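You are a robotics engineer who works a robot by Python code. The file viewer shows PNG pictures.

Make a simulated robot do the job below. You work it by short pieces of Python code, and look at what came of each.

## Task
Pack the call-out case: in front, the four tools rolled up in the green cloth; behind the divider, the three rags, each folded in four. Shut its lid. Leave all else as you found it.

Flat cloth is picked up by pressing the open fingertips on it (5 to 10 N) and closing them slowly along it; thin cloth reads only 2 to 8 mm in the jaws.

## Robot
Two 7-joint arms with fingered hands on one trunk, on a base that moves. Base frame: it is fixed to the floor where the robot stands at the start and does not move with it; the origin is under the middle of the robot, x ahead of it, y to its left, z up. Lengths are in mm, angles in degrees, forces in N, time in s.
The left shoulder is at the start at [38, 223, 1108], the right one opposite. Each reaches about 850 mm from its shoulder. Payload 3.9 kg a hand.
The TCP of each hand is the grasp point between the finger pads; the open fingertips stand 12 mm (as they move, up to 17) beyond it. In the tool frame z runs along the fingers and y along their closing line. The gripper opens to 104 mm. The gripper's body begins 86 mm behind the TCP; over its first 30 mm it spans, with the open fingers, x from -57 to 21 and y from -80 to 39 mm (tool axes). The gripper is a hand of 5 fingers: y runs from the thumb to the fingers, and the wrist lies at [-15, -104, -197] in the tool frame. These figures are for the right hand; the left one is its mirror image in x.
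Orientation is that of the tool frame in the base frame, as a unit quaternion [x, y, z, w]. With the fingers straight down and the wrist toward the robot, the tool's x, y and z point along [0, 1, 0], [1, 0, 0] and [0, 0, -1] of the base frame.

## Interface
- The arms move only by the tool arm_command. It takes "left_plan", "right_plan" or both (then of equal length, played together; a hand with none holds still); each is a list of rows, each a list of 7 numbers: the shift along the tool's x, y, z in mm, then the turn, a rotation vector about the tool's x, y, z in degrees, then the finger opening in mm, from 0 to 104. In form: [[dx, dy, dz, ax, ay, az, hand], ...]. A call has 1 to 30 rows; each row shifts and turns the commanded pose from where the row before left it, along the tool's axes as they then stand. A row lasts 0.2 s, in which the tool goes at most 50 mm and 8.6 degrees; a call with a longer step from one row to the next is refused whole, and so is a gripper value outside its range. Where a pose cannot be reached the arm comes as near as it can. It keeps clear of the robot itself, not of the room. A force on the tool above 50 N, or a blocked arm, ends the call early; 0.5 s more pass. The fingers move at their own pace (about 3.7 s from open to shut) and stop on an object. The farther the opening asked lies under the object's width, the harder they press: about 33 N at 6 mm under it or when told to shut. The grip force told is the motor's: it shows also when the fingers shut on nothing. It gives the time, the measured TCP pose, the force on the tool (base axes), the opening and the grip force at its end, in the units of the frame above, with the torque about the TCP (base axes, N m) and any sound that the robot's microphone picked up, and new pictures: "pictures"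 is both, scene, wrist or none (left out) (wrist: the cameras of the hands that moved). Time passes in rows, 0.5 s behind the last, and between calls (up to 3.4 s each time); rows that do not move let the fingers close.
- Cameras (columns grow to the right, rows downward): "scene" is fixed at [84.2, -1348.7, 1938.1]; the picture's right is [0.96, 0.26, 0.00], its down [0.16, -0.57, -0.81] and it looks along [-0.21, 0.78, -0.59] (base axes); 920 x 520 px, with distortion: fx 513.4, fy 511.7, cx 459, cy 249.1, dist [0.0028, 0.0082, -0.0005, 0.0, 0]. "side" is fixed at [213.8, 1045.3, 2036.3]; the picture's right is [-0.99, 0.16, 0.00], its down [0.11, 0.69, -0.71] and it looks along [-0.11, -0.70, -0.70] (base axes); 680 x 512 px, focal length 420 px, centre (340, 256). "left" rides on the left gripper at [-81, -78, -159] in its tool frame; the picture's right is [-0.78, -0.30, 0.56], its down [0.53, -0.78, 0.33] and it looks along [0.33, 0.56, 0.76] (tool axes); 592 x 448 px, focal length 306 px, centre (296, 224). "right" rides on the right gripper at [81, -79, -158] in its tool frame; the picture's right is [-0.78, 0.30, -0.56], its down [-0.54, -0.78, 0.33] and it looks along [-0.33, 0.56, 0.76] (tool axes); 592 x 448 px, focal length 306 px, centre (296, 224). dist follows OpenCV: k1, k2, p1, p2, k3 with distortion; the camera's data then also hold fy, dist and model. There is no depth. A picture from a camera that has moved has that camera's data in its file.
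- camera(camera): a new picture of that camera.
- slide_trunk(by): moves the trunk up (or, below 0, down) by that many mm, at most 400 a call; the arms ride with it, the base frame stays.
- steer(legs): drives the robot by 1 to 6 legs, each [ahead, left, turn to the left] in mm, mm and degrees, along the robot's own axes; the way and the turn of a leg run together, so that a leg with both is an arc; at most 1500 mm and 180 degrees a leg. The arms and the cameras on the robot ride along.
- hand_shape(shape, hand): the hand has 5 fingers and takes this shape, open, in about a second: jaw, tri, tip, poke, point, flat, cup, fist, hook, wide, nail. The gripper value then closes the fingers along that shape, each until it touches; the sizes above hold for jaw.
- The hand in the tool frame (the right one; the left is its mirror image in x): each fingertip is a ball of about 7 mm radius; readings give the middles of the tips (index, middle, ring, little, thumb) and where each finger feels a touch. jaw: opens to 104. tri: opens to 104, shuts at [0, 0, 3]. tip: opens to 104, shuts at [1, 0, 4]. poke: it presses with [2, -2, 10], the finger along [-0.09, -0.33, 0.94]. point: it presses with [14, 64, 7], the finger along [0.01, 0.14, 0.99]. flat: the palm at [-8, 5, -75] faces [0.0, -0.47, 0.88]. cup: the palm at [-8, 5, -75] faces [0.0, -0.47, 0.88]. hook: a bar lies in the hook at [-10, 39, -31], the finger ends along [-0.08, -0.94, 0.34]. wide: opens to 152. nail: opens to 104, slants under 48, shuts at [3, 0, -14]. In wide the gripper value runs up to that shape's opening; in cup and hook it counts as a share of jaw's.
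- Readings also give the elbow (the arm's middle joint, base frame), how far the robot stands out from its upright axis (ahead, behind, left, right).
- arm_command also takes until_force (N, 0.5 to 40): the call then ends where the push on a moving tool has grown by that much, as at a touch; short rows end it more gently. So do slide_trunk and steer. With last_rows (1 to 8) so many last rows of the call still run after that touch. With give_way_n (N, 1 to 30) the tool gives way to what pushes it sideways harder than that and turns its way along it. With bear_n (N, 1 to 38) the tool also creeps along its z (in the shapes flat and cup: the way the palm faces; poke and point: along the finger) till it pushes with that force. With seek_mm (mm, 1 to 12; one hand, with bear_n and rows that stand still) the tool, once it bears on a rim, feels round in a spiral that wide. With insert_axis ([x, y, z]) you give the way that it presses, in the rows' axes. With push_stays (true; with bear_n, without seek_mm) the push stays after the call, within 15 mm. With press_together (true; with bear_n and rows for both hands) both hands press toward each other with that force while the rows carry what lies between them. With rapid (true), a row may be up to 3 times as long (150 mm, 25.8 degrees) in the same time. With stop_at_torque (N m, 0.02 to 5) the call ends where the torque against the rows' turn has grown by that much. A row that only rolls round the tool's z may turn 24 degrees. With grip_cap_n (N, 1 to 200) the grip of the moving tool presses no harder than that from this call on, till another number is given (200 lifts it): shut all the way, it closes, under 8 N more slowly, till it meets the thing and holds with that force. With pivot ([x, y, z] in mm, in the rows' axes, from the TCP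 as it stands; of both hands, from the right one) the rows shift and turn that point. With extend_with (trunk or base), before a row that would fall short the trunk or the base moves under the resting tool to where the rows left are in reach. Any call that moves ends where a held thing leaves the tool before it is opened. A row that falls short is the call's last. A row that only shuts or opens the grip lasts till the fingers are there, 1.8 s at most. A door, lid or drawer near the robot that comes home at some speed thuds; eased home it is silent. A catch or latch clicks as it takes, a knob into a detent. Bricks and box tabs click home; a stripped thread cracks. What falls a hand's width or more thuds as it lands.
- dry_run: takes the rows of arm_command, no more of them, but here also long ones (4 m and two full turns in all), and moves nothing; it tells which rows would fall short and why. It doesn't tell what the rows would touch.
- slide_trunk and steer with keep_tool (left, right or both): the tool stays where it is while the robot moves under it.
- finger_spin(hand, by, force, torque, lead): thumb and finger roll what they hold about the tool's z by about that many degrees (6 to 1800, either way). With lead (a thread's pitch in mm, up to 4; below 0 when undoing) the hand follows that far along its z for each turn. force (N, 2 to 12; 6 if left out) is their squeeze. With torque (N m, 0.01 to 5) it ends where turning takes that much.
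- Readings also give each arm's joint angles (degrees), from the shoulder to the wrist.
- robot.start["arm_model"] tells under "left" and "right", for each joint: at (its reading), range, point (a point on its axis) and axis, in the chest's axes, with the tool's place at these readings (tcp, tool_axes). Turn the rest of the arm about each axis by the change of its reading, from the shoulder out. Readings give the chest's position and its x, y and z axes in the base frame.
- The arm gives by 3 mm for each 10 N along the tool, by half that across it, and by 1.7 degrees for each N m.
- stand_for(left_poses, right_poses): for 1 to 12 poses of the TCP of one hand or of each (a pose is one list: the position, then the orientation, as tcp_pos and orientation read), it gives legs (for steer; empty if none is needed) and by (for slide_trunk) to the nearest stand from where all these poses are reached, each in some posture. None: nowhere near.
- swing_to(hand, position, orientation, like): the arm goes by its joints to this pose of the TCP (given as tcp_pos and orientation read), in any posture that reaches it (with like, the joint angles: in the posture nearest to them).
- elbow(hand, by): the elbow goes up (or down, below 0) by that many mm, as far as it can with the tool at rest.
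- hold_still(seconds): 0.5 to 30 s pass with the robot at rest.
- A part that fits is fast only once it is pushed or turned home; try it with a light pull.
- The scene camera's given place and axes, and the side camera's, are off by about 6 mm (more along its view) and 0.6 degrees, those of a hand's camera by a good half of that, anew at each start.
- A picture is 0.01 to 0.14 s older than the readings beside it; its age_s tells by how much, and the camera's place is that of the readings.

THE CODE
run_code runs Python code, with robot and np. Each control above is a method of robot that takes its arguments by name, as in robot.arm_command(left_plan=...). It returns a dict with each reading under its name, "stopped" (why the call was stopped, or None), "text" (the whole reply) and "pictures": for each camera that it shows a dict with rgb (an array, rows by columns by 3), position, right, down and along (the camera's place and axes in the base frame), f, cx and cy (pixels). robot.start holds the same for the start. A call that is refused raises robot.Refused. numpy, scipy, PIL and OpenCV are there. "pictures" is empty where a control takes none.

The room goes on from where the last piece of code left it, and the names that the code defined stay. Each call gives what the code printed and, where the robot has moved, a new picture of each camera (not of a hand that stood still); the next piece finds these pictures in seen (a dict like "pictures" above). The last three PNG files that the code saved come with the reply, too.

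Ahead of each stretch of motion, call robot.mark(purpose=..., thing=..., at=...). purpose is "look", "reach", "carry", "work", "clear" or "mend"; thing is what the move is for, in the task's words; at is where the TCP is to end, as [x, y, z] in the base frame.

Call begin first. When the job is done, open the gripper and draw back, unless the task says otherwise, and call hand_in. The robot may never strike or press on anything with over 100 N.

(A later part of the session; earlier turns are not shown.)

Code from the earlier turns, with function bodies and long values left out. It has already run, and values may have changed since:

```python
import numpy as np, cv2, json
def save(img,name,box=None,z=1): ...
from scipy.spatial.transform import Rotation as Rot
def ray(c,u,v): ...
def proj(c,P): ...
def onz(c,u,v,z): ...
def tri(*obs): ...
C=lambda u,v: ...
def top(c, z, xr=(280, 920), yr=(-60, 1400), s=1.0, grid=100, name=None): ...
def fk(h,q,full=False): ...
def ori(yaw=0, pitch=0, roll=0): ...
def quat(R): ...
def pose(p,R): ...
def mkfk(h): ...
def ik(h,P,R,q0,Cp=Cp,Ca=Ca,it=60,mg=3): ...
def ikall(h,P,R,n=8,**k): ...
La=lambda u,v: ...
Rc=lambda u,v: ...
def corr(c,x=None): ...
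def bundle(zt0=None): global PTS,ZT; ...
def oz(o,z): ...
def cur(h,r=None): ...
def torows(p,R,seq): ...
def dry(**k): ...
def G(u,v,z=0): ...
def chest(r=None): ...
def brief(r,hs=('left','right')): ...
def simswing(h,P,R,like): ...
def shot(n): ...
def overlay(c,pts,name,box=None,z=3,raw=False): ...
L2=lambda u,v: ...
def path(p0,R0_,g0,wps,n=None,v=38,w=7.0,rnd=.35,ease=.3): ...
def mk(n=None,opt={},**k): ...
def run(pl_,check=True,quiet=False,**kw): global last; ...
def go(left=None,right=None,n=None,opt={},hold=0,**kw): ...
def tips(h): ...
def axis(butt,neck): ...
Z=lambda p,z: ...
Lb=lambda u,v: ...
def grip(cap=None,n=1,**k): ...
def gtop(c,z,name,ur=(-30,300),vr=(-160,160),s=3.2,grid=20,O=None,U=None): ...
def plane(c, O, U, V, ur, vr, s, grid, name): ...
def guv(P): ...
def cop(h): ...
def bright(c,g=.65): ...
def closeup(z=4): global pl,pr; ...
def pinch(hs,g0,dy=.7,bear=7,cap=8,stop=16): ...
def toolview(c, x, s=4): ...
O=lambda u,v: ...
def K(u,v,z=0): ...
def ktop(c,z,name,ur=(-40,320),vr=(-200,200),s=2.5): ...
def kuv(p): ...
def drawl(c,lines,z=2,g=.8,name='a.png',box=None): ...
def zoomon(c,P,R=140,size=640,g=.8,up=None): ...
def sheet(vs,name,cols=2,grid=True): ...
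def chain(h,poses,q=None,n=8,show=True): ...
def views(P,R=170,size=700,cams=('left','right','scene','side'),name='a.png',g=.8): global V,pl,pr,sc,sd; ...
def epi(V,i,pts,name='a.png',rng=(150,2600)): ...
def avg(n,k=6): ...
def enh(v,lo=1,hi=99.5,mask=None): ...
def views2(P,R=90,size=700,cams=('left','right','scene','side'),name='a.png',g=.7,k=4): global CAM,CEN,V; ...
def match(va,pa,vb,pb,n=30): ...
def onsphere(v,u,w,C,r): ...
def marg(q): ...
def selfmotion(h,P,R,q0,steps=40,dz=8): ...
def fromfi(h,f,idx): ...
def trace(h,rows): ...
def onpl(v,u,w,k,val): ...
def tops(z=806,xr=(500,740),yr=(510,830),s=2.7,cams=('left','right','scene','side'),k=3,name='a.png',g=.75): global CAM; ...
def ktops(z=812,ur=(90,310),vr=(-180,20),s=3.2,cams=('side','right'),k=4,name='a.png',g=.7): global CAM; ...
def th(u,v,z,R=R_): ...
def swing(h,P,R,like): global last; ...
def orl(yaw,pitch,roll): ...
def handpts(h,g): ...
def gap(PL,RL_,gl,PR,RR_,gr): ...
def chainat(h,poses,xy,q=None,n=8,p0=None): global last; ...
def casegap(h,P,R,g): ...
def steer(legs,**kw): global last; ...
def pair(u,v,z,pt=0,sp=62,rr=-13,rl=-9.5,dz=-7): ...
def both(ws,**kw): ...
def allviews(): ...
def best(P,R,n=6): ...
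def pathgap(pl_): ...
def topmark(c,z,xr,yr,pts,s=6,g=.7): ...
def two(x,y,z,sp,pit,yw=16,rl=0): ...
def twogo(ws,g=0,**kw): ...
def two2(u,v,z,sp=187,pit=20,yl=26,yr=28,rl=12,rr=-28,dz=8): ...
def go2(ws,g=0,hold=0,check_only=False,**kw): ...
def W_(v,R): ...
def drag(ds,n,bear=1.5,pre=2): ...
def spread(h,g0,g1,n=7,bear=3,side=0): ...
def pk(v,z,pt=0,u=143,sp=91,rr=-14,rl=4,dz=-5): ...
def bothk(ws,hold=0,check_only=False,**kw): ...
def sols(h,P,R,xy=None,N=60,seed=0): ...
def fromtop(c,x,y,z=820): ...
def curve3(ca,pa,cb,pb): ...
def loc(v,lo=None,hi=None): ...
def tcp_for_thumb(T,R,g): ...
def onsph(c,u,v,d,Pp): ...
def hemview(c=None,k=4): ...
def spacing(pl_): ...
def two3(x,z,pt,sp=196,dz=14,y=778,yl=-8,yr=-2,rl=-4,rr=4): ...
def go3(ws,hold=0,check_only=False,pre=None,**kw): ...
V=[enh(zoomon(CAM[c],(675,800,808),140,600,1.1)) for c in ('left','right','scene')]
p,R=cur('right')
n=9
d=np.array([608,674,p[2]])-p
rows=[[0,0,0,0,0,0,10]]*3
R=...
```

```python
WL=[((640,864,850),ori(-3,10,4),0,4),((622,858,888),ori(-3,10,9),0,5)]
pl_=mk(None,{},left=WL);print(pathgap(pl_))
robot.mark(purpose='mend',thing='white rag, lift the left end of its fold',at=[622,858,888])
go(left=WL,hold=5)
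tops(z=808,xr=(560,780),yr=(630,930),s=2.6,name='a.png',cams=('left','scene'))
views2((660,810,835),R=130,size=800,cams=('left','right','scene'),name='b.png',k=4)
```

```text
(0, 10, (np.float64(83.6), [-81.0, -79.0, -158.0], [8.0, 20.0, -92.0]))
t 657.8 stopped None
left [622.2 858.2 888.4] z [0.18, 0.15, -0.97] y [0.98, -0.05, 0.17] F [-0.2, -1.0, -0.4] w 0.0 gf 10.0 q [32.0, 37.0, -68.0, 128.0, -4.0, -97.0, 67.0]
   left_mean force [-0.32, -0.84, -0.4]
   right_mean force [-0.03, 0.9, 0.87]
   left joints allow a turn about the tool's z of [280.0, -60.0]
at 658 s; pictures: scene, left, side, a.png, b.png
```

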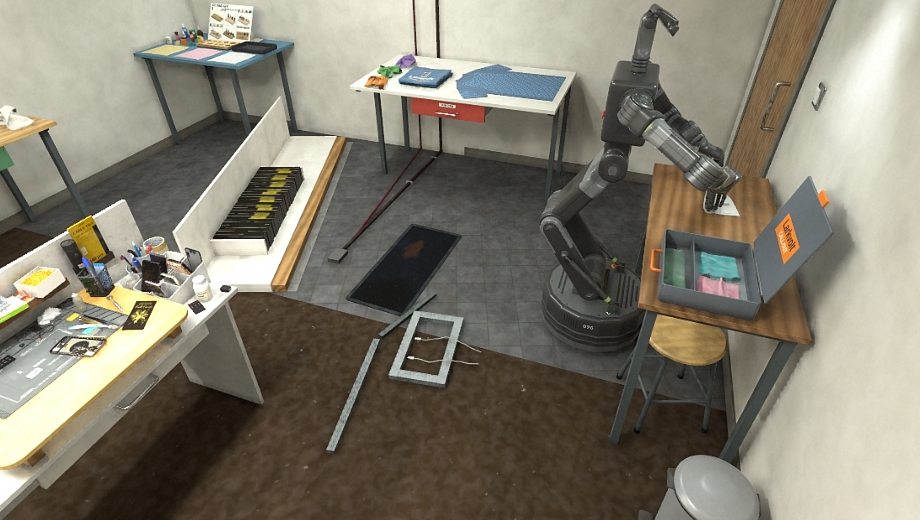

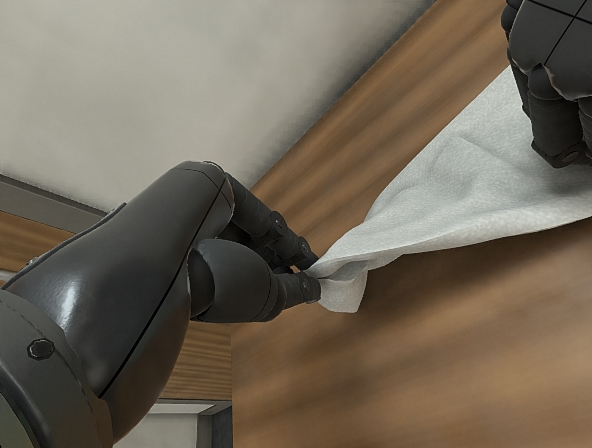

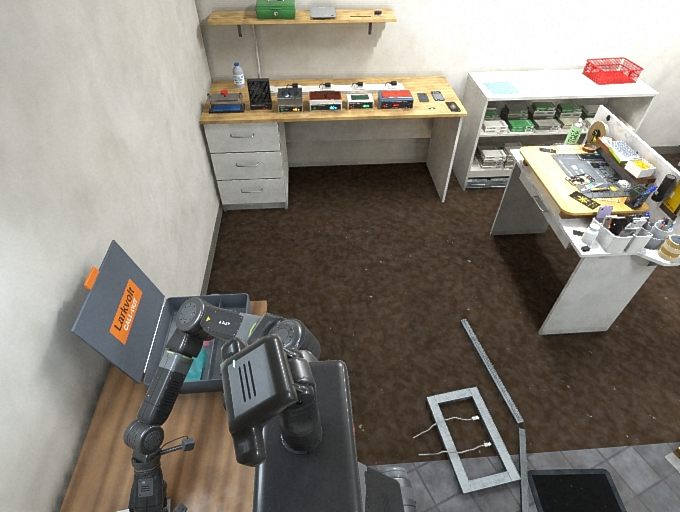

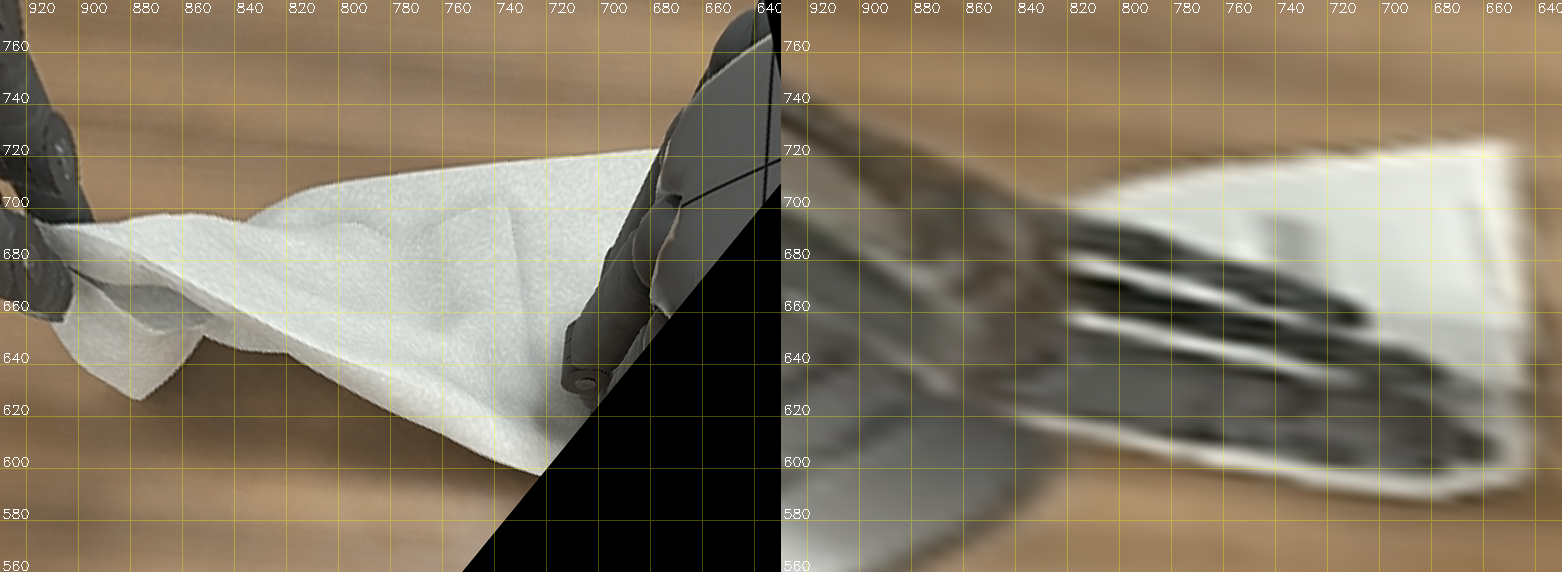

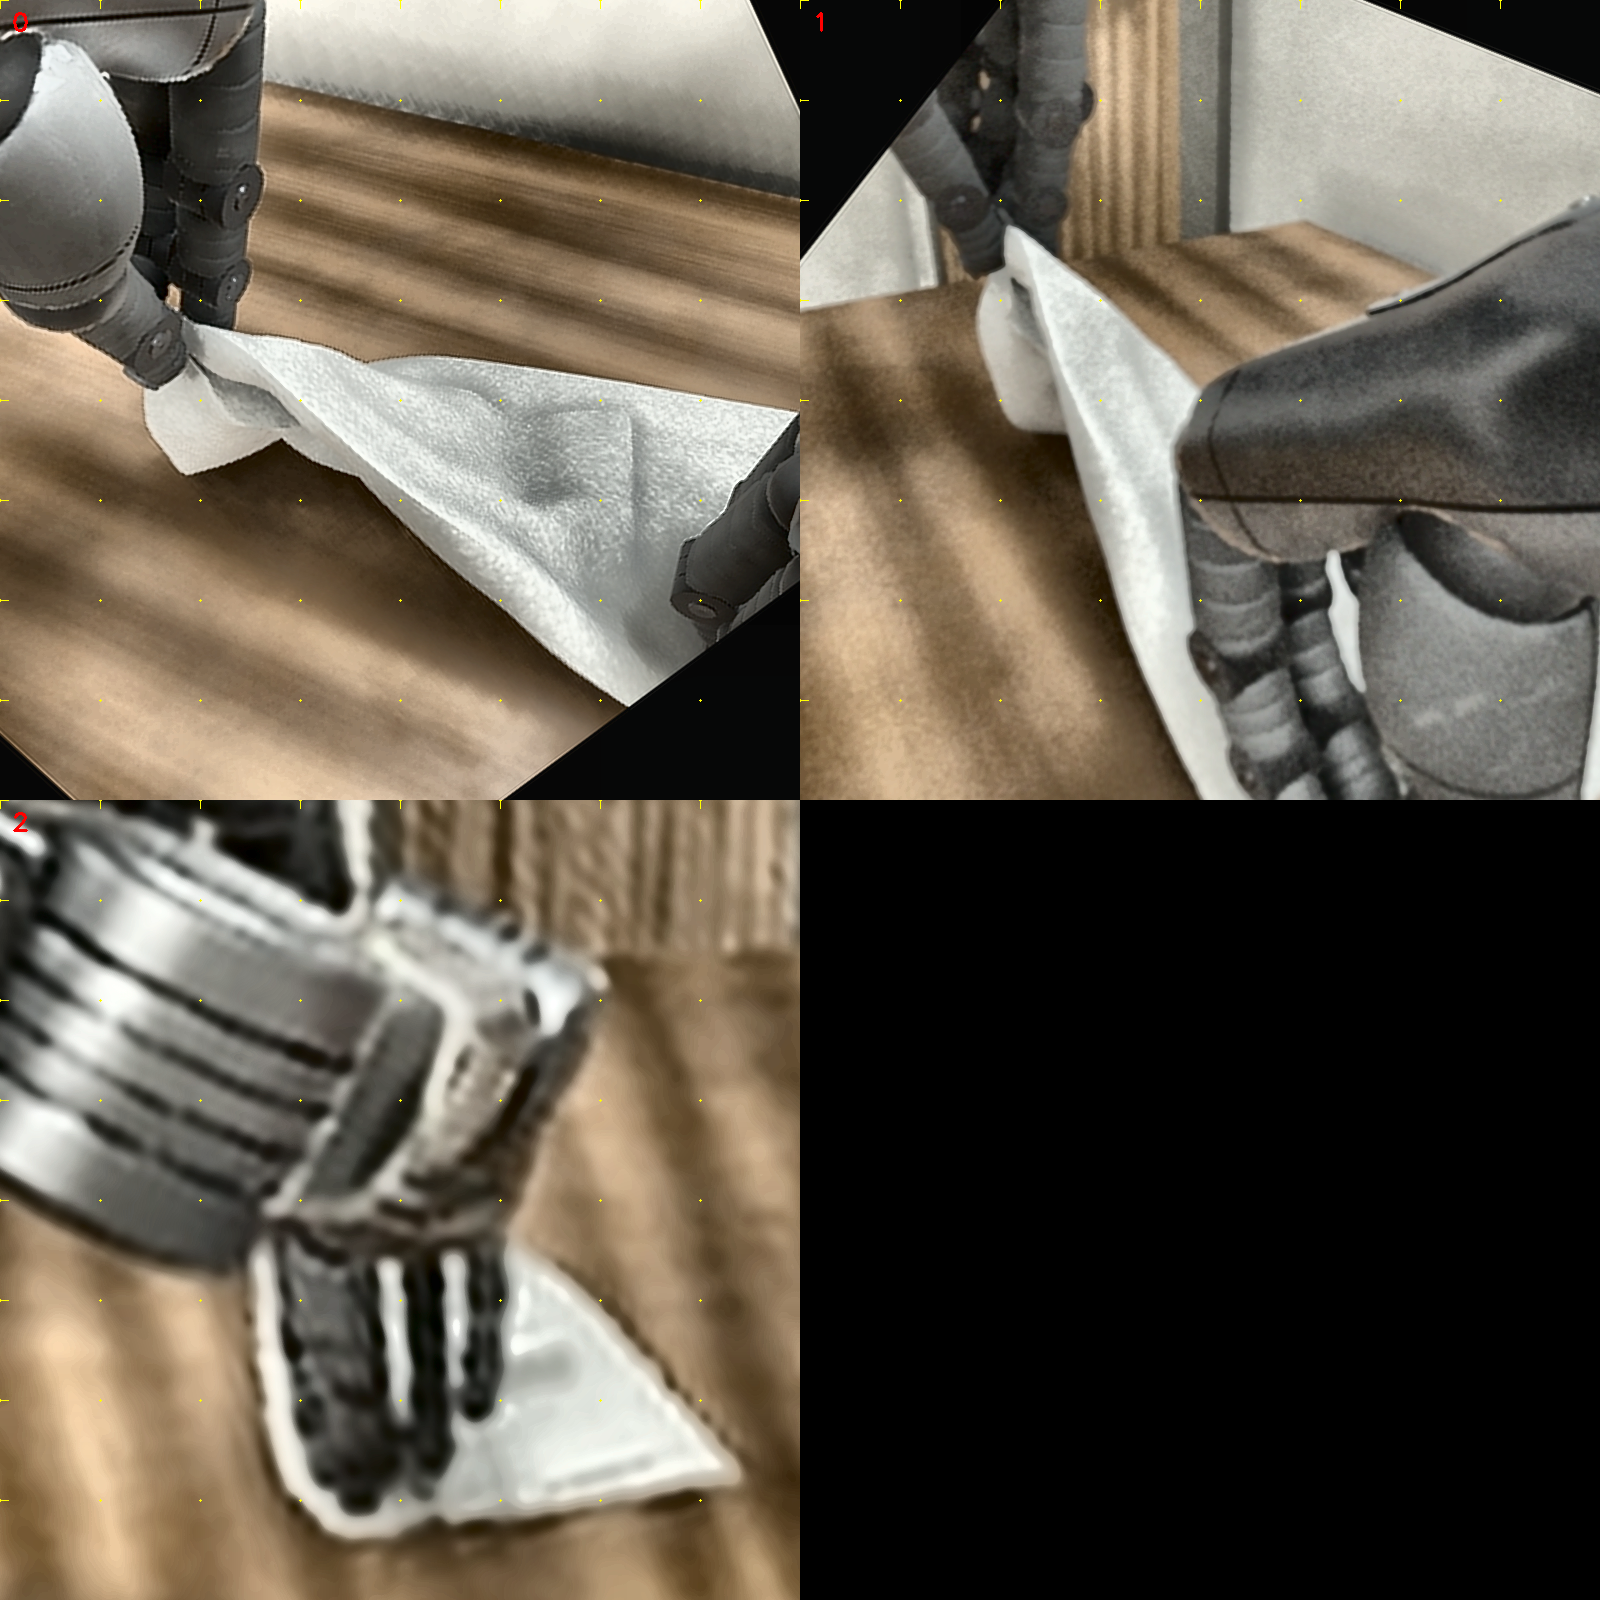

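```python
views2((630,845,860),R=60,size=800,cams=('left','right'),name='b.png',k=10,g=1.0)
```

```text
at 658 s; pictures: b.png
```

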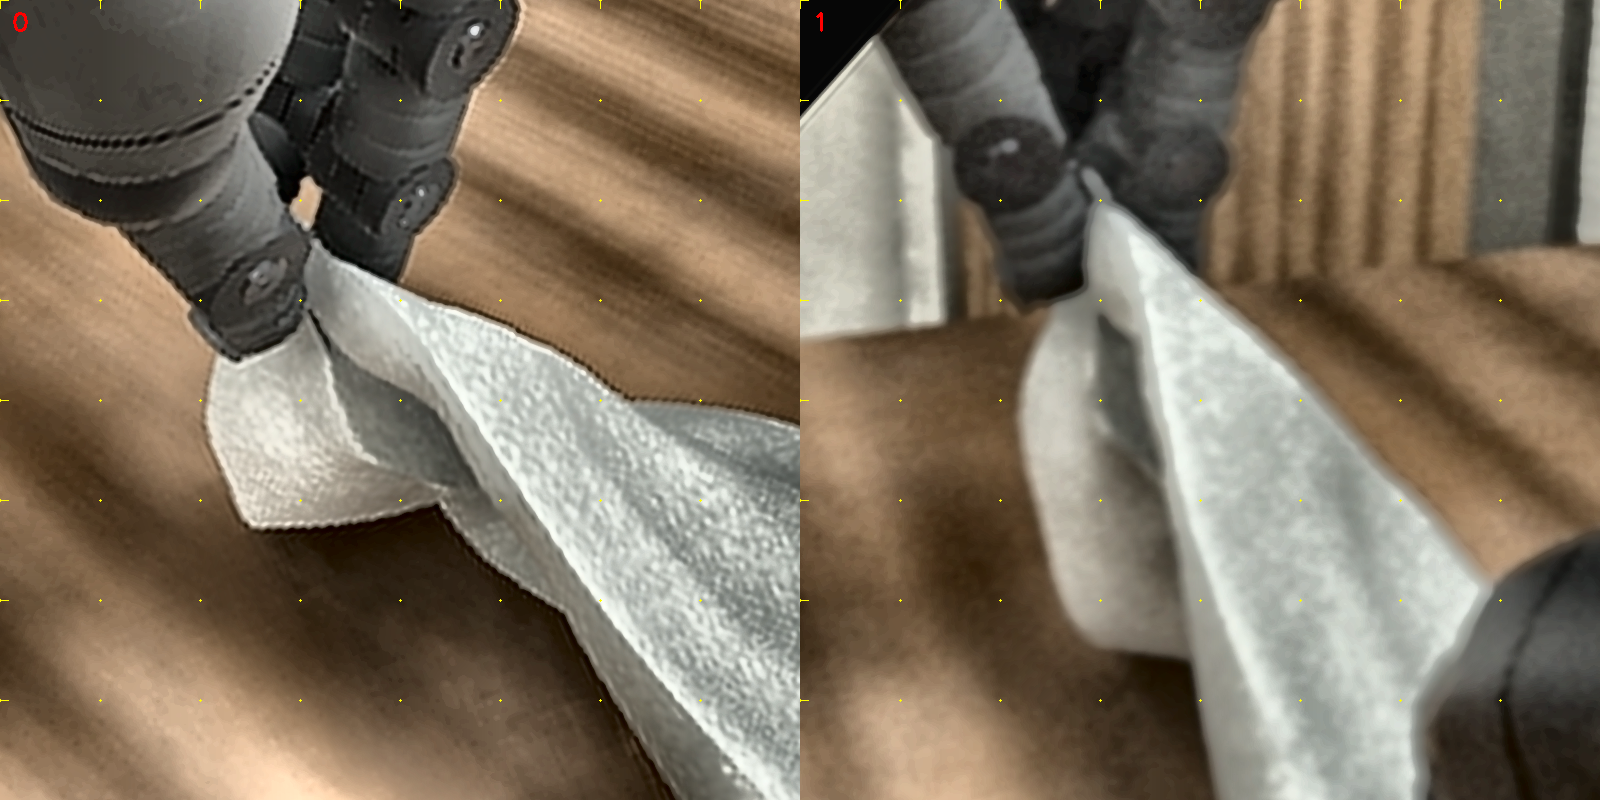

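```python
print('low corner',tri((V[0],250,527),(V[1],290,645)))
print('pocket',tri((V[0],372,460),(V[1],305,435)))
print('pocket top',tri((V[0],320,325),(V[1],298,315)))
curve3(V[0],[(215,360),(207,410),(220,470)],V[1],[(255,305),(228,360),(220,420),(235,510),(260,600),(290,645)])
print([onz(V[0],440,500,z).round() for z in (802,815,830)],[onz(V[0],565,610,z).round() for z in (802,815,830)])
print(tips('left').round(1))
```

```text
low corner (array([626.7, 879.2, 802.7]), [1.9, 1.9])
pocket (array([615.1, 840.9, 860.1]), [2.5, 2.5])
pocket top (array([620.6, 854.5, 874. ]), [3.3, 3.3])
(215, 360) [614.4 867.1 868.1] 0.0 [248. 319.]
(207, 410) [610.3 865.8 861.7] 0.0 [227. 364.]
(220, 470) [607.4 861.8 853.6] 0.0 [221. 425.]
[array([656., 854., 802.]), array([647., 849., 815.]), array([638., 842., 830.])] [array([649., 822., 802.]), array([641., 818., 815.]), array([631., 814., 830.])]
[[628.4 850.7 883.8]
 [626.4 871.3 886.3]
 [623.1 886.1 891.3]
 [623.3 898.8 907.7]
 [615.3 859.1 882.3]]
at 658 s; pictures: none, as the robot has not moved
```

```python
WL=[((600,862,876),ori(0,14,7),0,4),((584,872,850),ori(2,20,4),0,5)]
pl_=mk(None,{},left=WL);print(pathgap(pl_));chain('left',[w[:2] for w in WL])
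robot.mark(purpose='mend',thing='white rag, lay the left end of its fold out',at=[584,872,850])
go(left=WL,hold=4)
tops(z=808,xr=(560,780),yr=(630,930),s=2.6,name='a.png',cams=('left','scene'))
views2((640,810,825),R=130,size=800,cams=('left','right'),name='b.png',k=4)
```

```text
(0, 10, (np.float64(115.0), [-81.0, -79.0, -158.0], [8.0, 20.0, -92.0]))
left [600. 862. 876.] q [27.0, 38.0, -71.0, 131.0, -14.0, -96.0, 74.0] err 0.1 elbow [ 401. 1150. 1007.] wrist [ 451.  853. 1042.]
left [584. 872. 850.] q [21.0, 42.0, -75.0, 129.0, -28.0, -90.0, 83.0] err 0.2 elbow [ 371. 1167. 1005.] wrist [ 418.  867. 1000.]
t 660.7 stopped None
left [583.9 871.4 849.8] z [0.34, 0.08, -0.94] y [0.94, 0.03, 0.35] F [-0.4, -1.1, -0.5] w 0.0 gf 10.3 q [21.0, 41.0, -76.0, 129.0, -28.0, -91.0, 83.0]
   left_mean force [-0.32, -1.09, -0.34]
   right_mean force [0.1, 0.86, 1.17]
   left joints allow a turn about the tool's z of [320.0, -80.0]
at 661 s; pictures: scene, left, side, a.png, b.png
```

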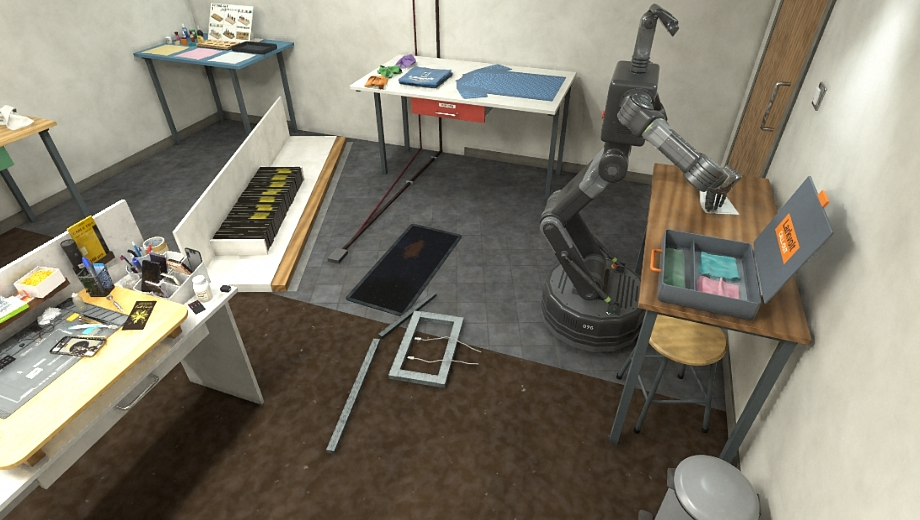

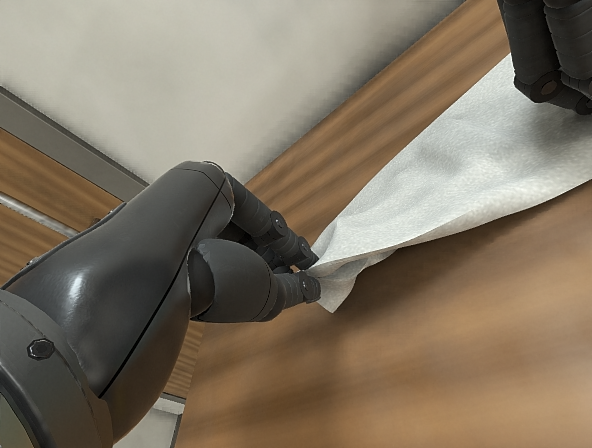

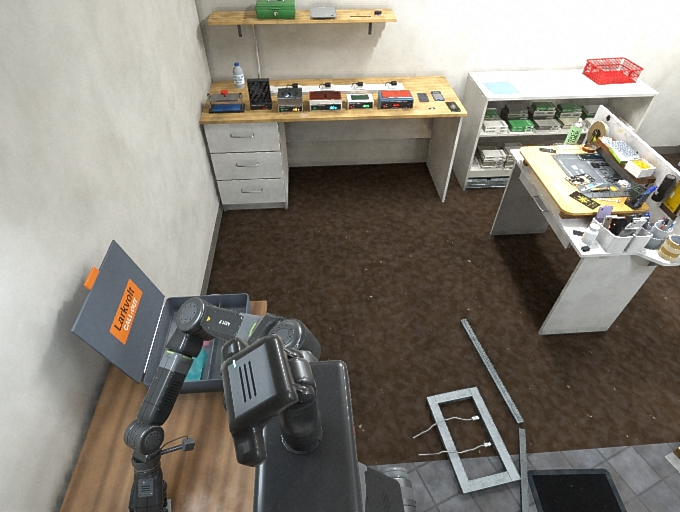

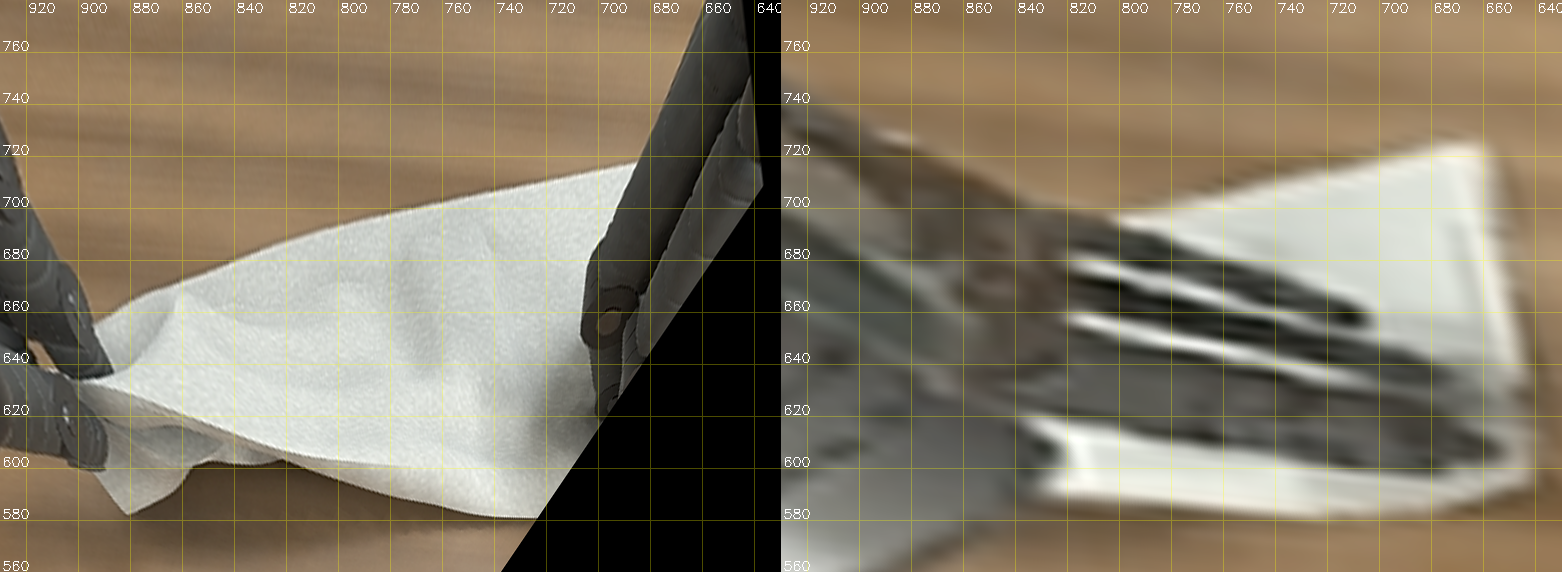

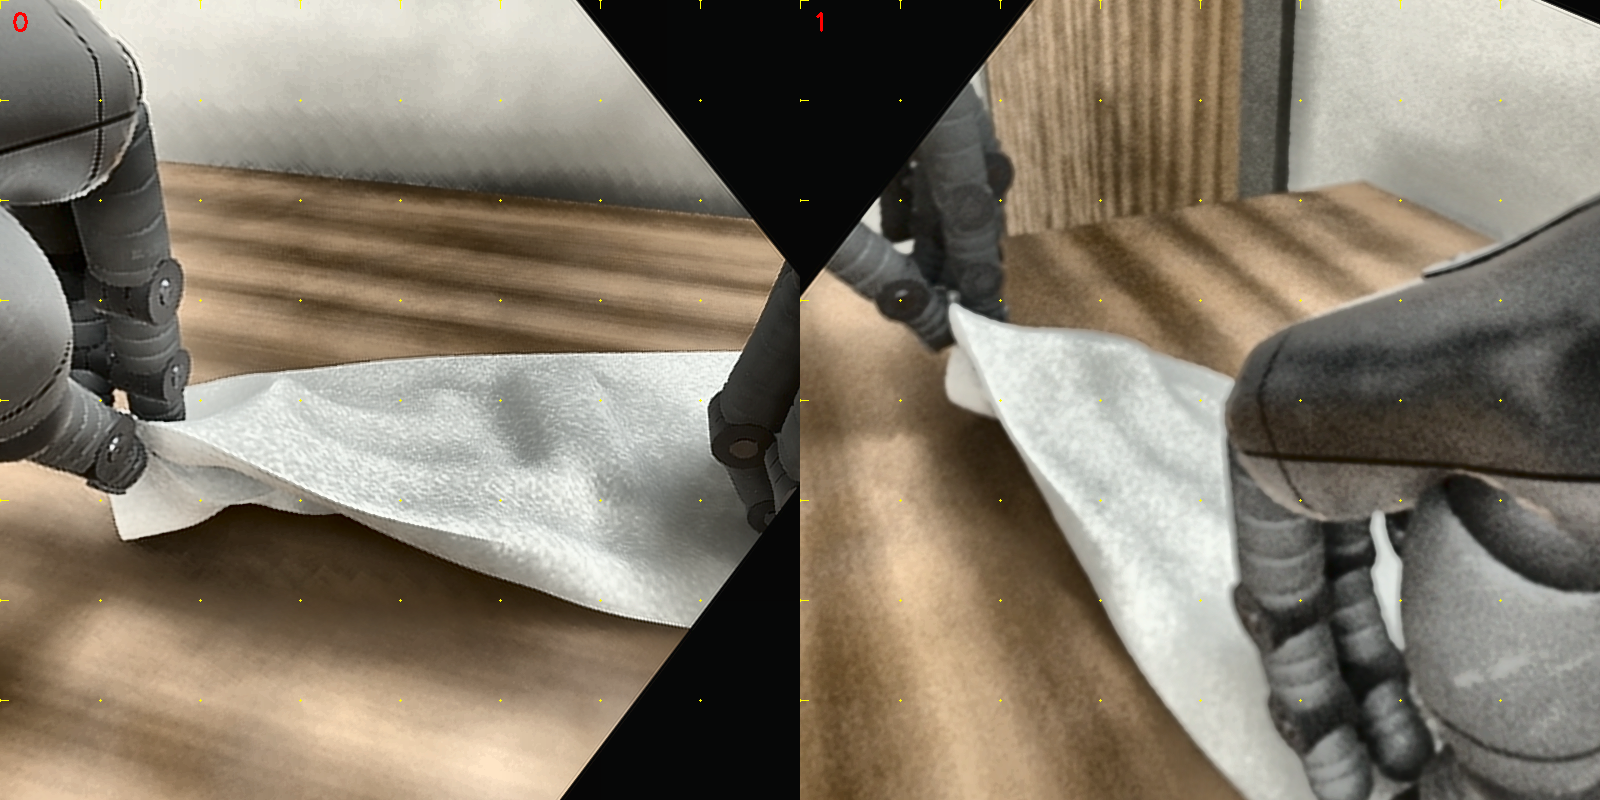

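```python
WL=[((560,868,836),ori(5,20,2),0,4),((540,866,820),ori(9,20,0),0,5)]
pl_=mk(None,{},left=WL);print(pathgap(pl_));chain('left',[w[:2] for w in WL])
robot.mark(purpose='mend',thing='white rag, lay the left end of its fold out',at=[540,866,820])
go(left=WL,hold=3)
print(tips('left').round(1))
tops(z=808,xr=(520,760),yr=(630,930),s=2.6,name='a.png',cams=('left','scene'))
views2((610,810,815),R=130,size=800,cams=('left','right'),name='b.png',k=4)
```

```text
(0, 10, (np.float64(132.9), [-81.0, -79.0, -158.0], [8.0, 20.0, -92.0]))
left [560. 868. 836.] q [17.0, 40.0, -77.0, 129.0, -32.0, -92.0, 87.0] err 0.0 elbow [ 356. 1162.  995.] wrist [394. 862. 986.]
left [540. 866. 820.] q [14.0, 39.0, -79.0, 127.0, -37.0, -94.0, 92.0] err 0.0 elbow [ 341. 1156.  985.] wrist [374. 855. 970.]
t 663.6 stopped None
left [539.8 866.4 820.6] z [0.34, 0.06, -0.94] y [0.93, 0.15, 0.34] F [-0.2, -1.0, -0.3] w 0.0 gf 10.3 q [14.0, 39.0, -79.0, 127.0, -37.0, -94.0, 92.0]
   left_mean force [-0.24, -0.88, -0.31]
   right_mean force [-0.02, 0.66, 1.67]
   left joints allow a turn about the tool's z of [330.0, -70.0]
[[549.2 861.2 818.1]
 [542.2 879.7 817.3]
 [535.8 894.1 819.3]
 [530.9 908.6 833.2]
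 [534.6 866.2 814.4]]
at 664 s; pictures: scene, left, side, a.png, b.png
```

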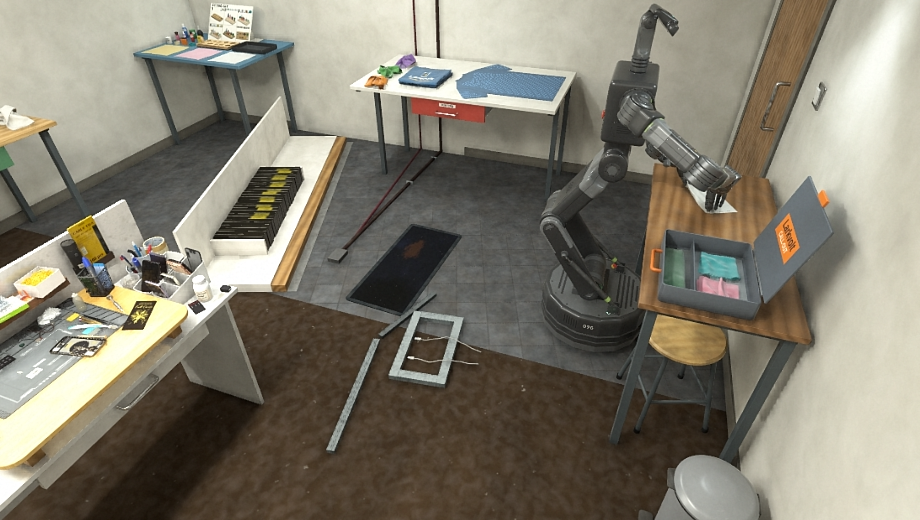

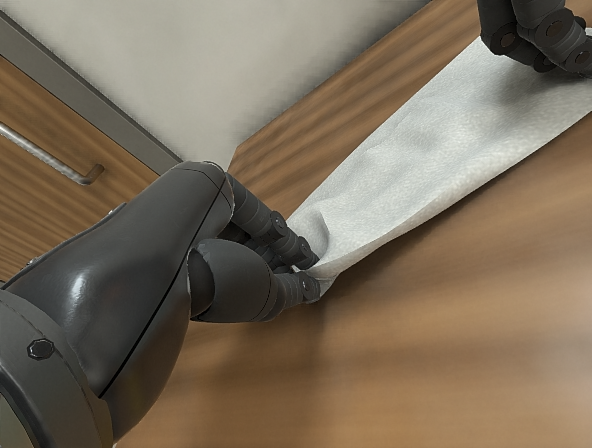

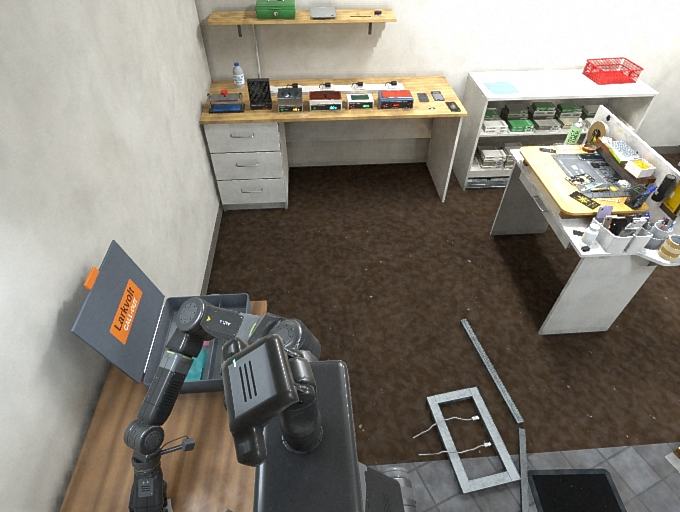

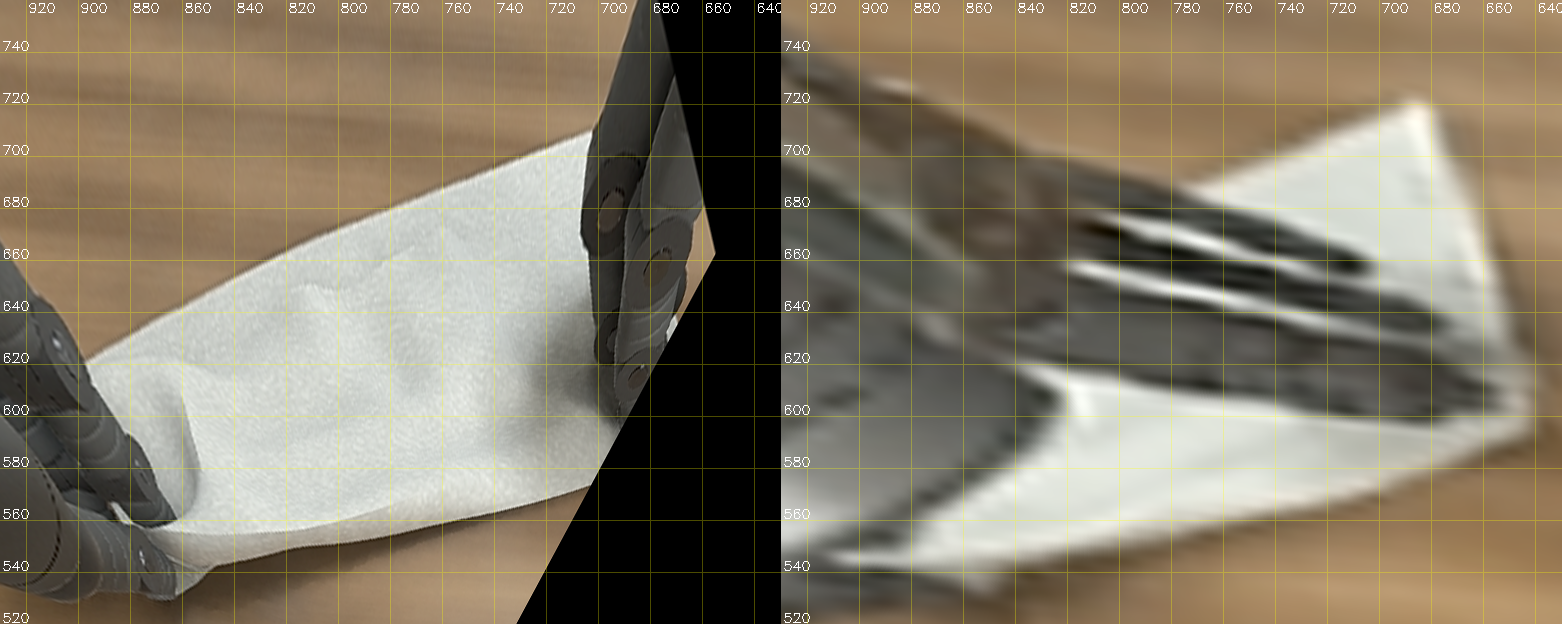

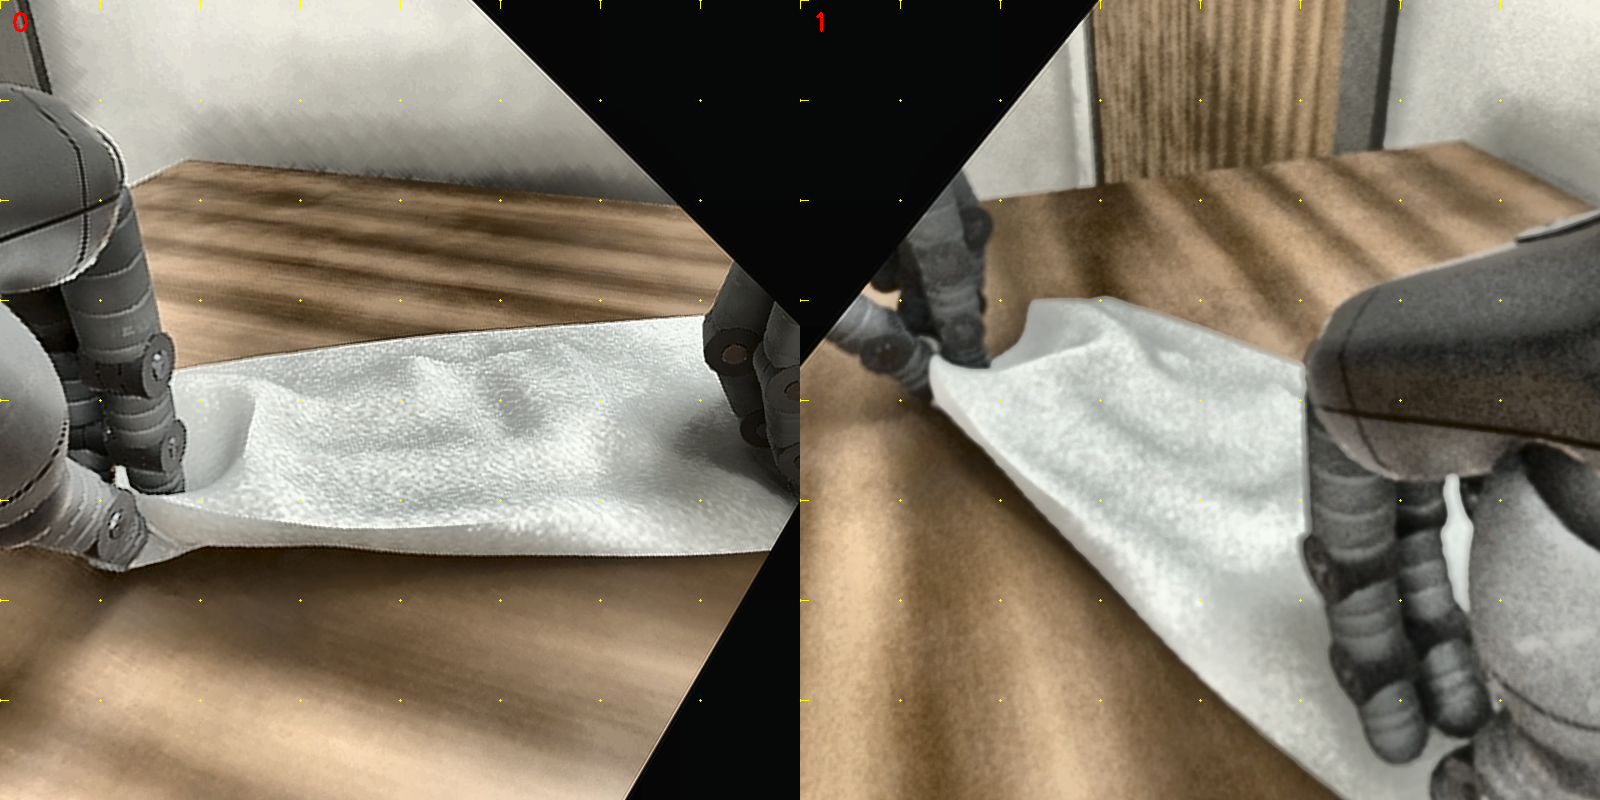

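```python
for p in [(305,297),(232,298),(220,340),(190,365)]:print(p,onz(V[1],*p,803).round(),onz(V[1],*p,815).round())
views2((590,870,810),R=70,size=800,cams=('left','right','scene'),name='b.png',k=10,g=1.0)
```

```text
(305, 297) [613. 914. 803.] [606. 892. 815.]
(232, 298) [585. 926. 803.] [580. 903. 815.]
(220, 340) [571. 894. 803.] [567. 873. 815.]
(190, 365) [556. 880. 803.] [553. 860. 815.]
at 664 s; pictures: b.png
```

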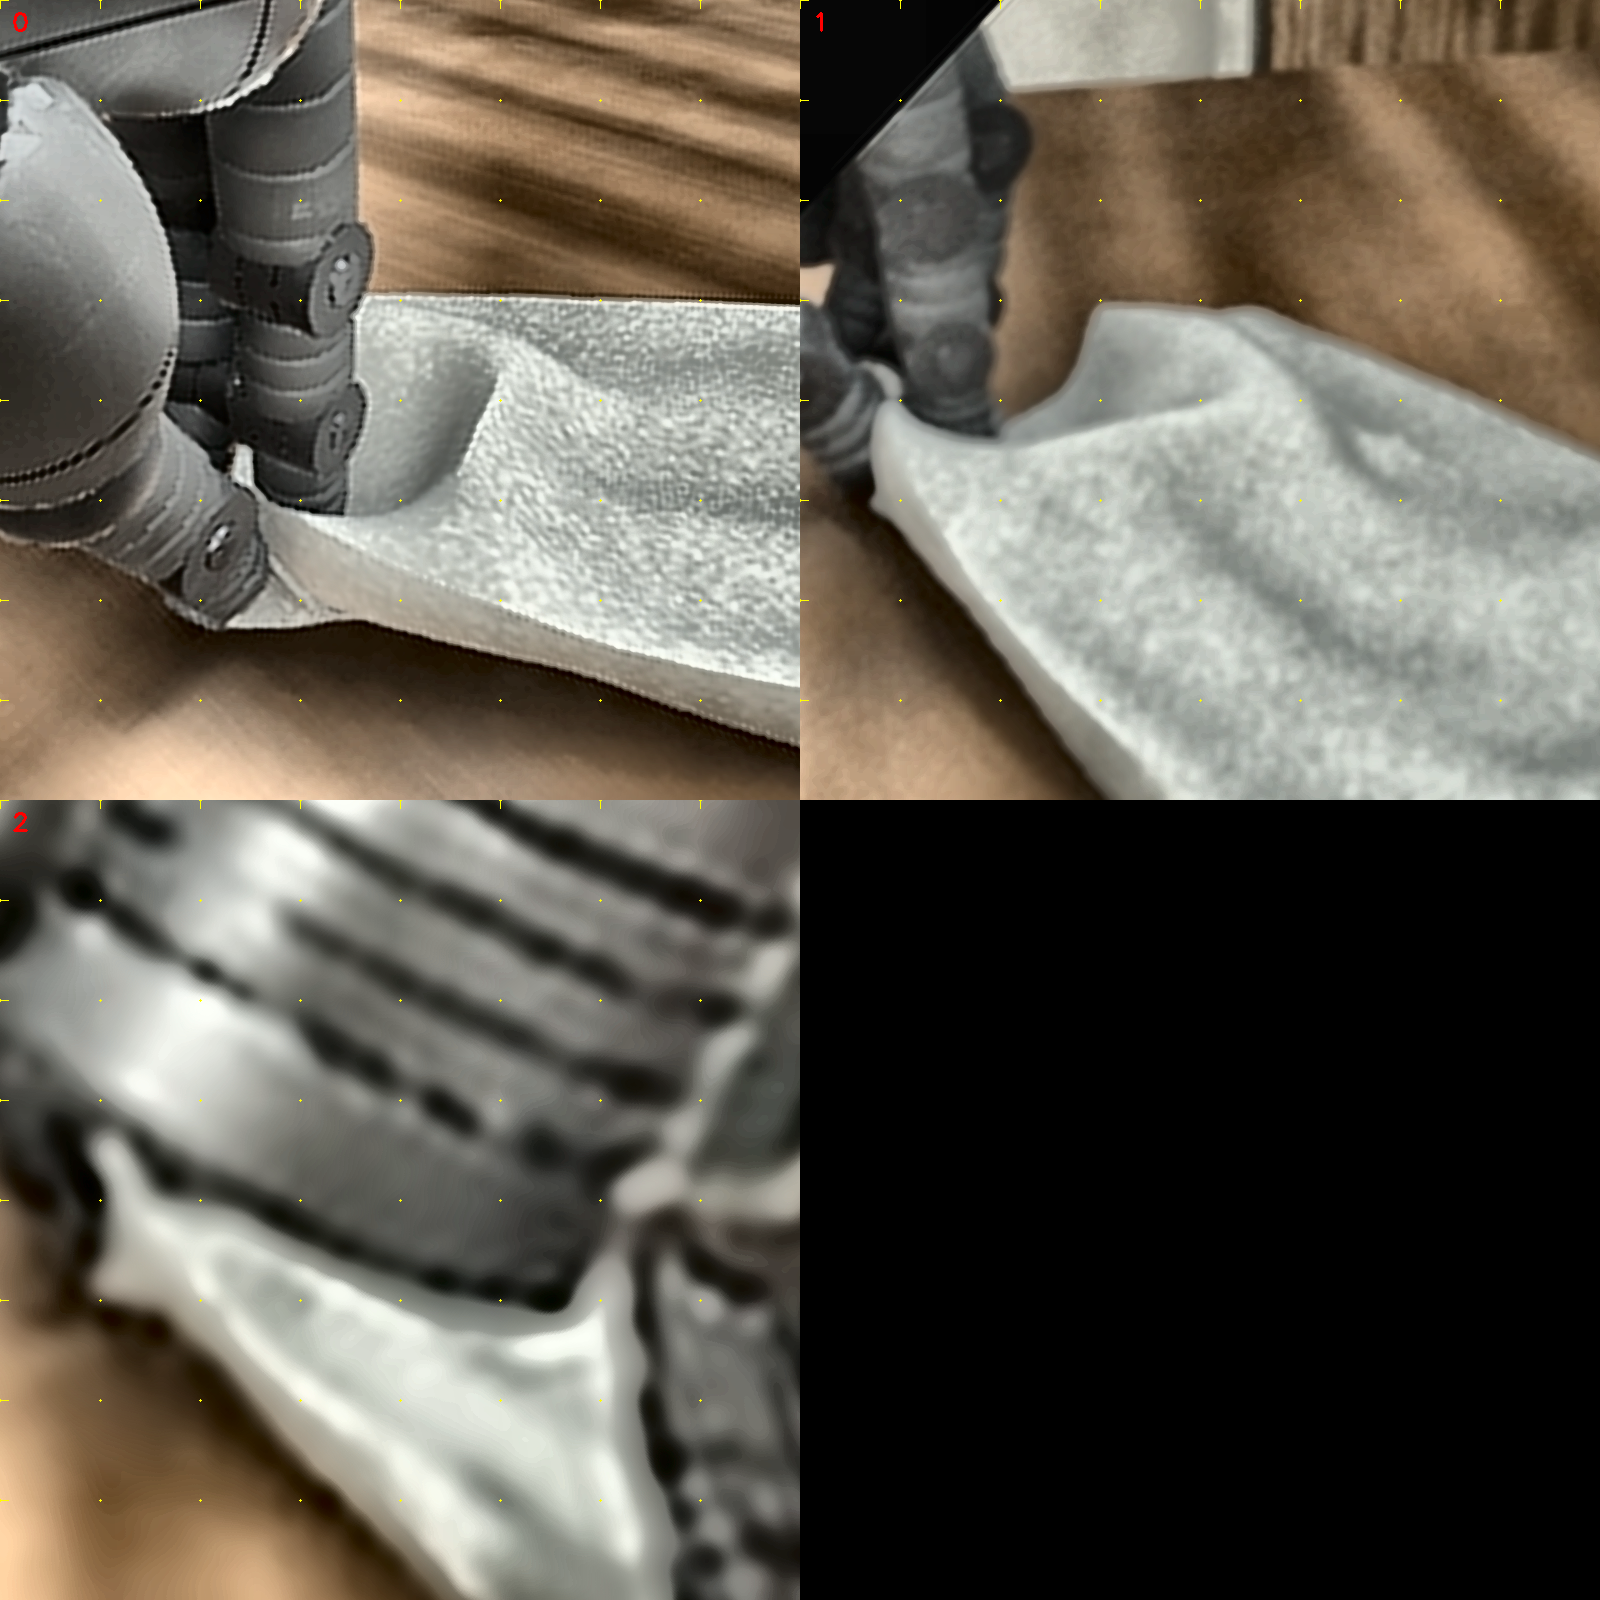

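```python
def page(th,r=118,F=(651.5,829),az=72):
    n=np.array([-np.sin(np.radians(az)),np.cos(np.radians(az))]);t=np.radians(th)
    return np.r_[np.array(F)+r*np.cos(t)*n,812+r*np.sin(t)]
WL=[(page(25),ori(4,17,3),0,3),(page(50),ori(-3,12,7),0,4),(page(75),ori(-11,6,10),0,4),(page(100),ori(-18,0,10),0,4)]
pl_=mk(None,{},left=WL);print(pathgap(pl_));chain('left',[w[:2] for w in WL])
robot.mark(purpose='mend',thing='white rag, let its tucked corner fall free',at=page(100).round().tolist())
go(left=WL,hold=6)
views2((665,810,865),R=130,size=800,cams=('left','right','scene','side'),name='b.png',k=4)
```

```text
(16, 17, (np.float64(99.6), [-7.0, 15.0, -10.0], [-46.0, 27.0, -88.0]))
left [550. 862. 862.] q [19.0, 39.0, -76.0, 134.0, -28.0, -98.0, 82.0] err 0.1 elbow [ 364. 1156.  994.] wrist [ 392.  856. 1020.]
left [579. 852. 902.] q [28.0, 37.0, -70.0, 136.0, -11.0, -101.0, 70.0] err 0.2 elbow [ 406. 1145. 1007.] wrist [ 436.  851. 1074.]
left [622. 838. 926.] q [37.0, 35.0, -64.0, 131.0, 7.0, -99.0, 58.0] err 0.2 elbow [ 448. 1130. 1027.] wrist [ 496.  843. 1111.]
left [671. 823. 928.] q [44.0, 32.0, -61.0, 119.0, 20.0, -93.0, 48.0] err 0.2 elbow [ 478. 1115. 1044.] wrist [ 566.  837. 1125.]
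t 668.2 stopped None
left [671.2 822.1 927.7] z [0.06, 0.16, -0.99] y [0.95, -0.31, 0.01] F [-1.1, -1.6, -1.1] w 0.0 gf 10.3 q [44.0, 32.0, -60.0, 120.0, 20.0, -93.0, 48.0]
   left_mean force [-1.06, -1.68, -1.23]
   right_mean force [0.56, 1.61, 2.73]
   left joints allow a turn about the tool's z of [230.0, -30.0]
at 668 s; pictures: scene, left, side, b.png
```

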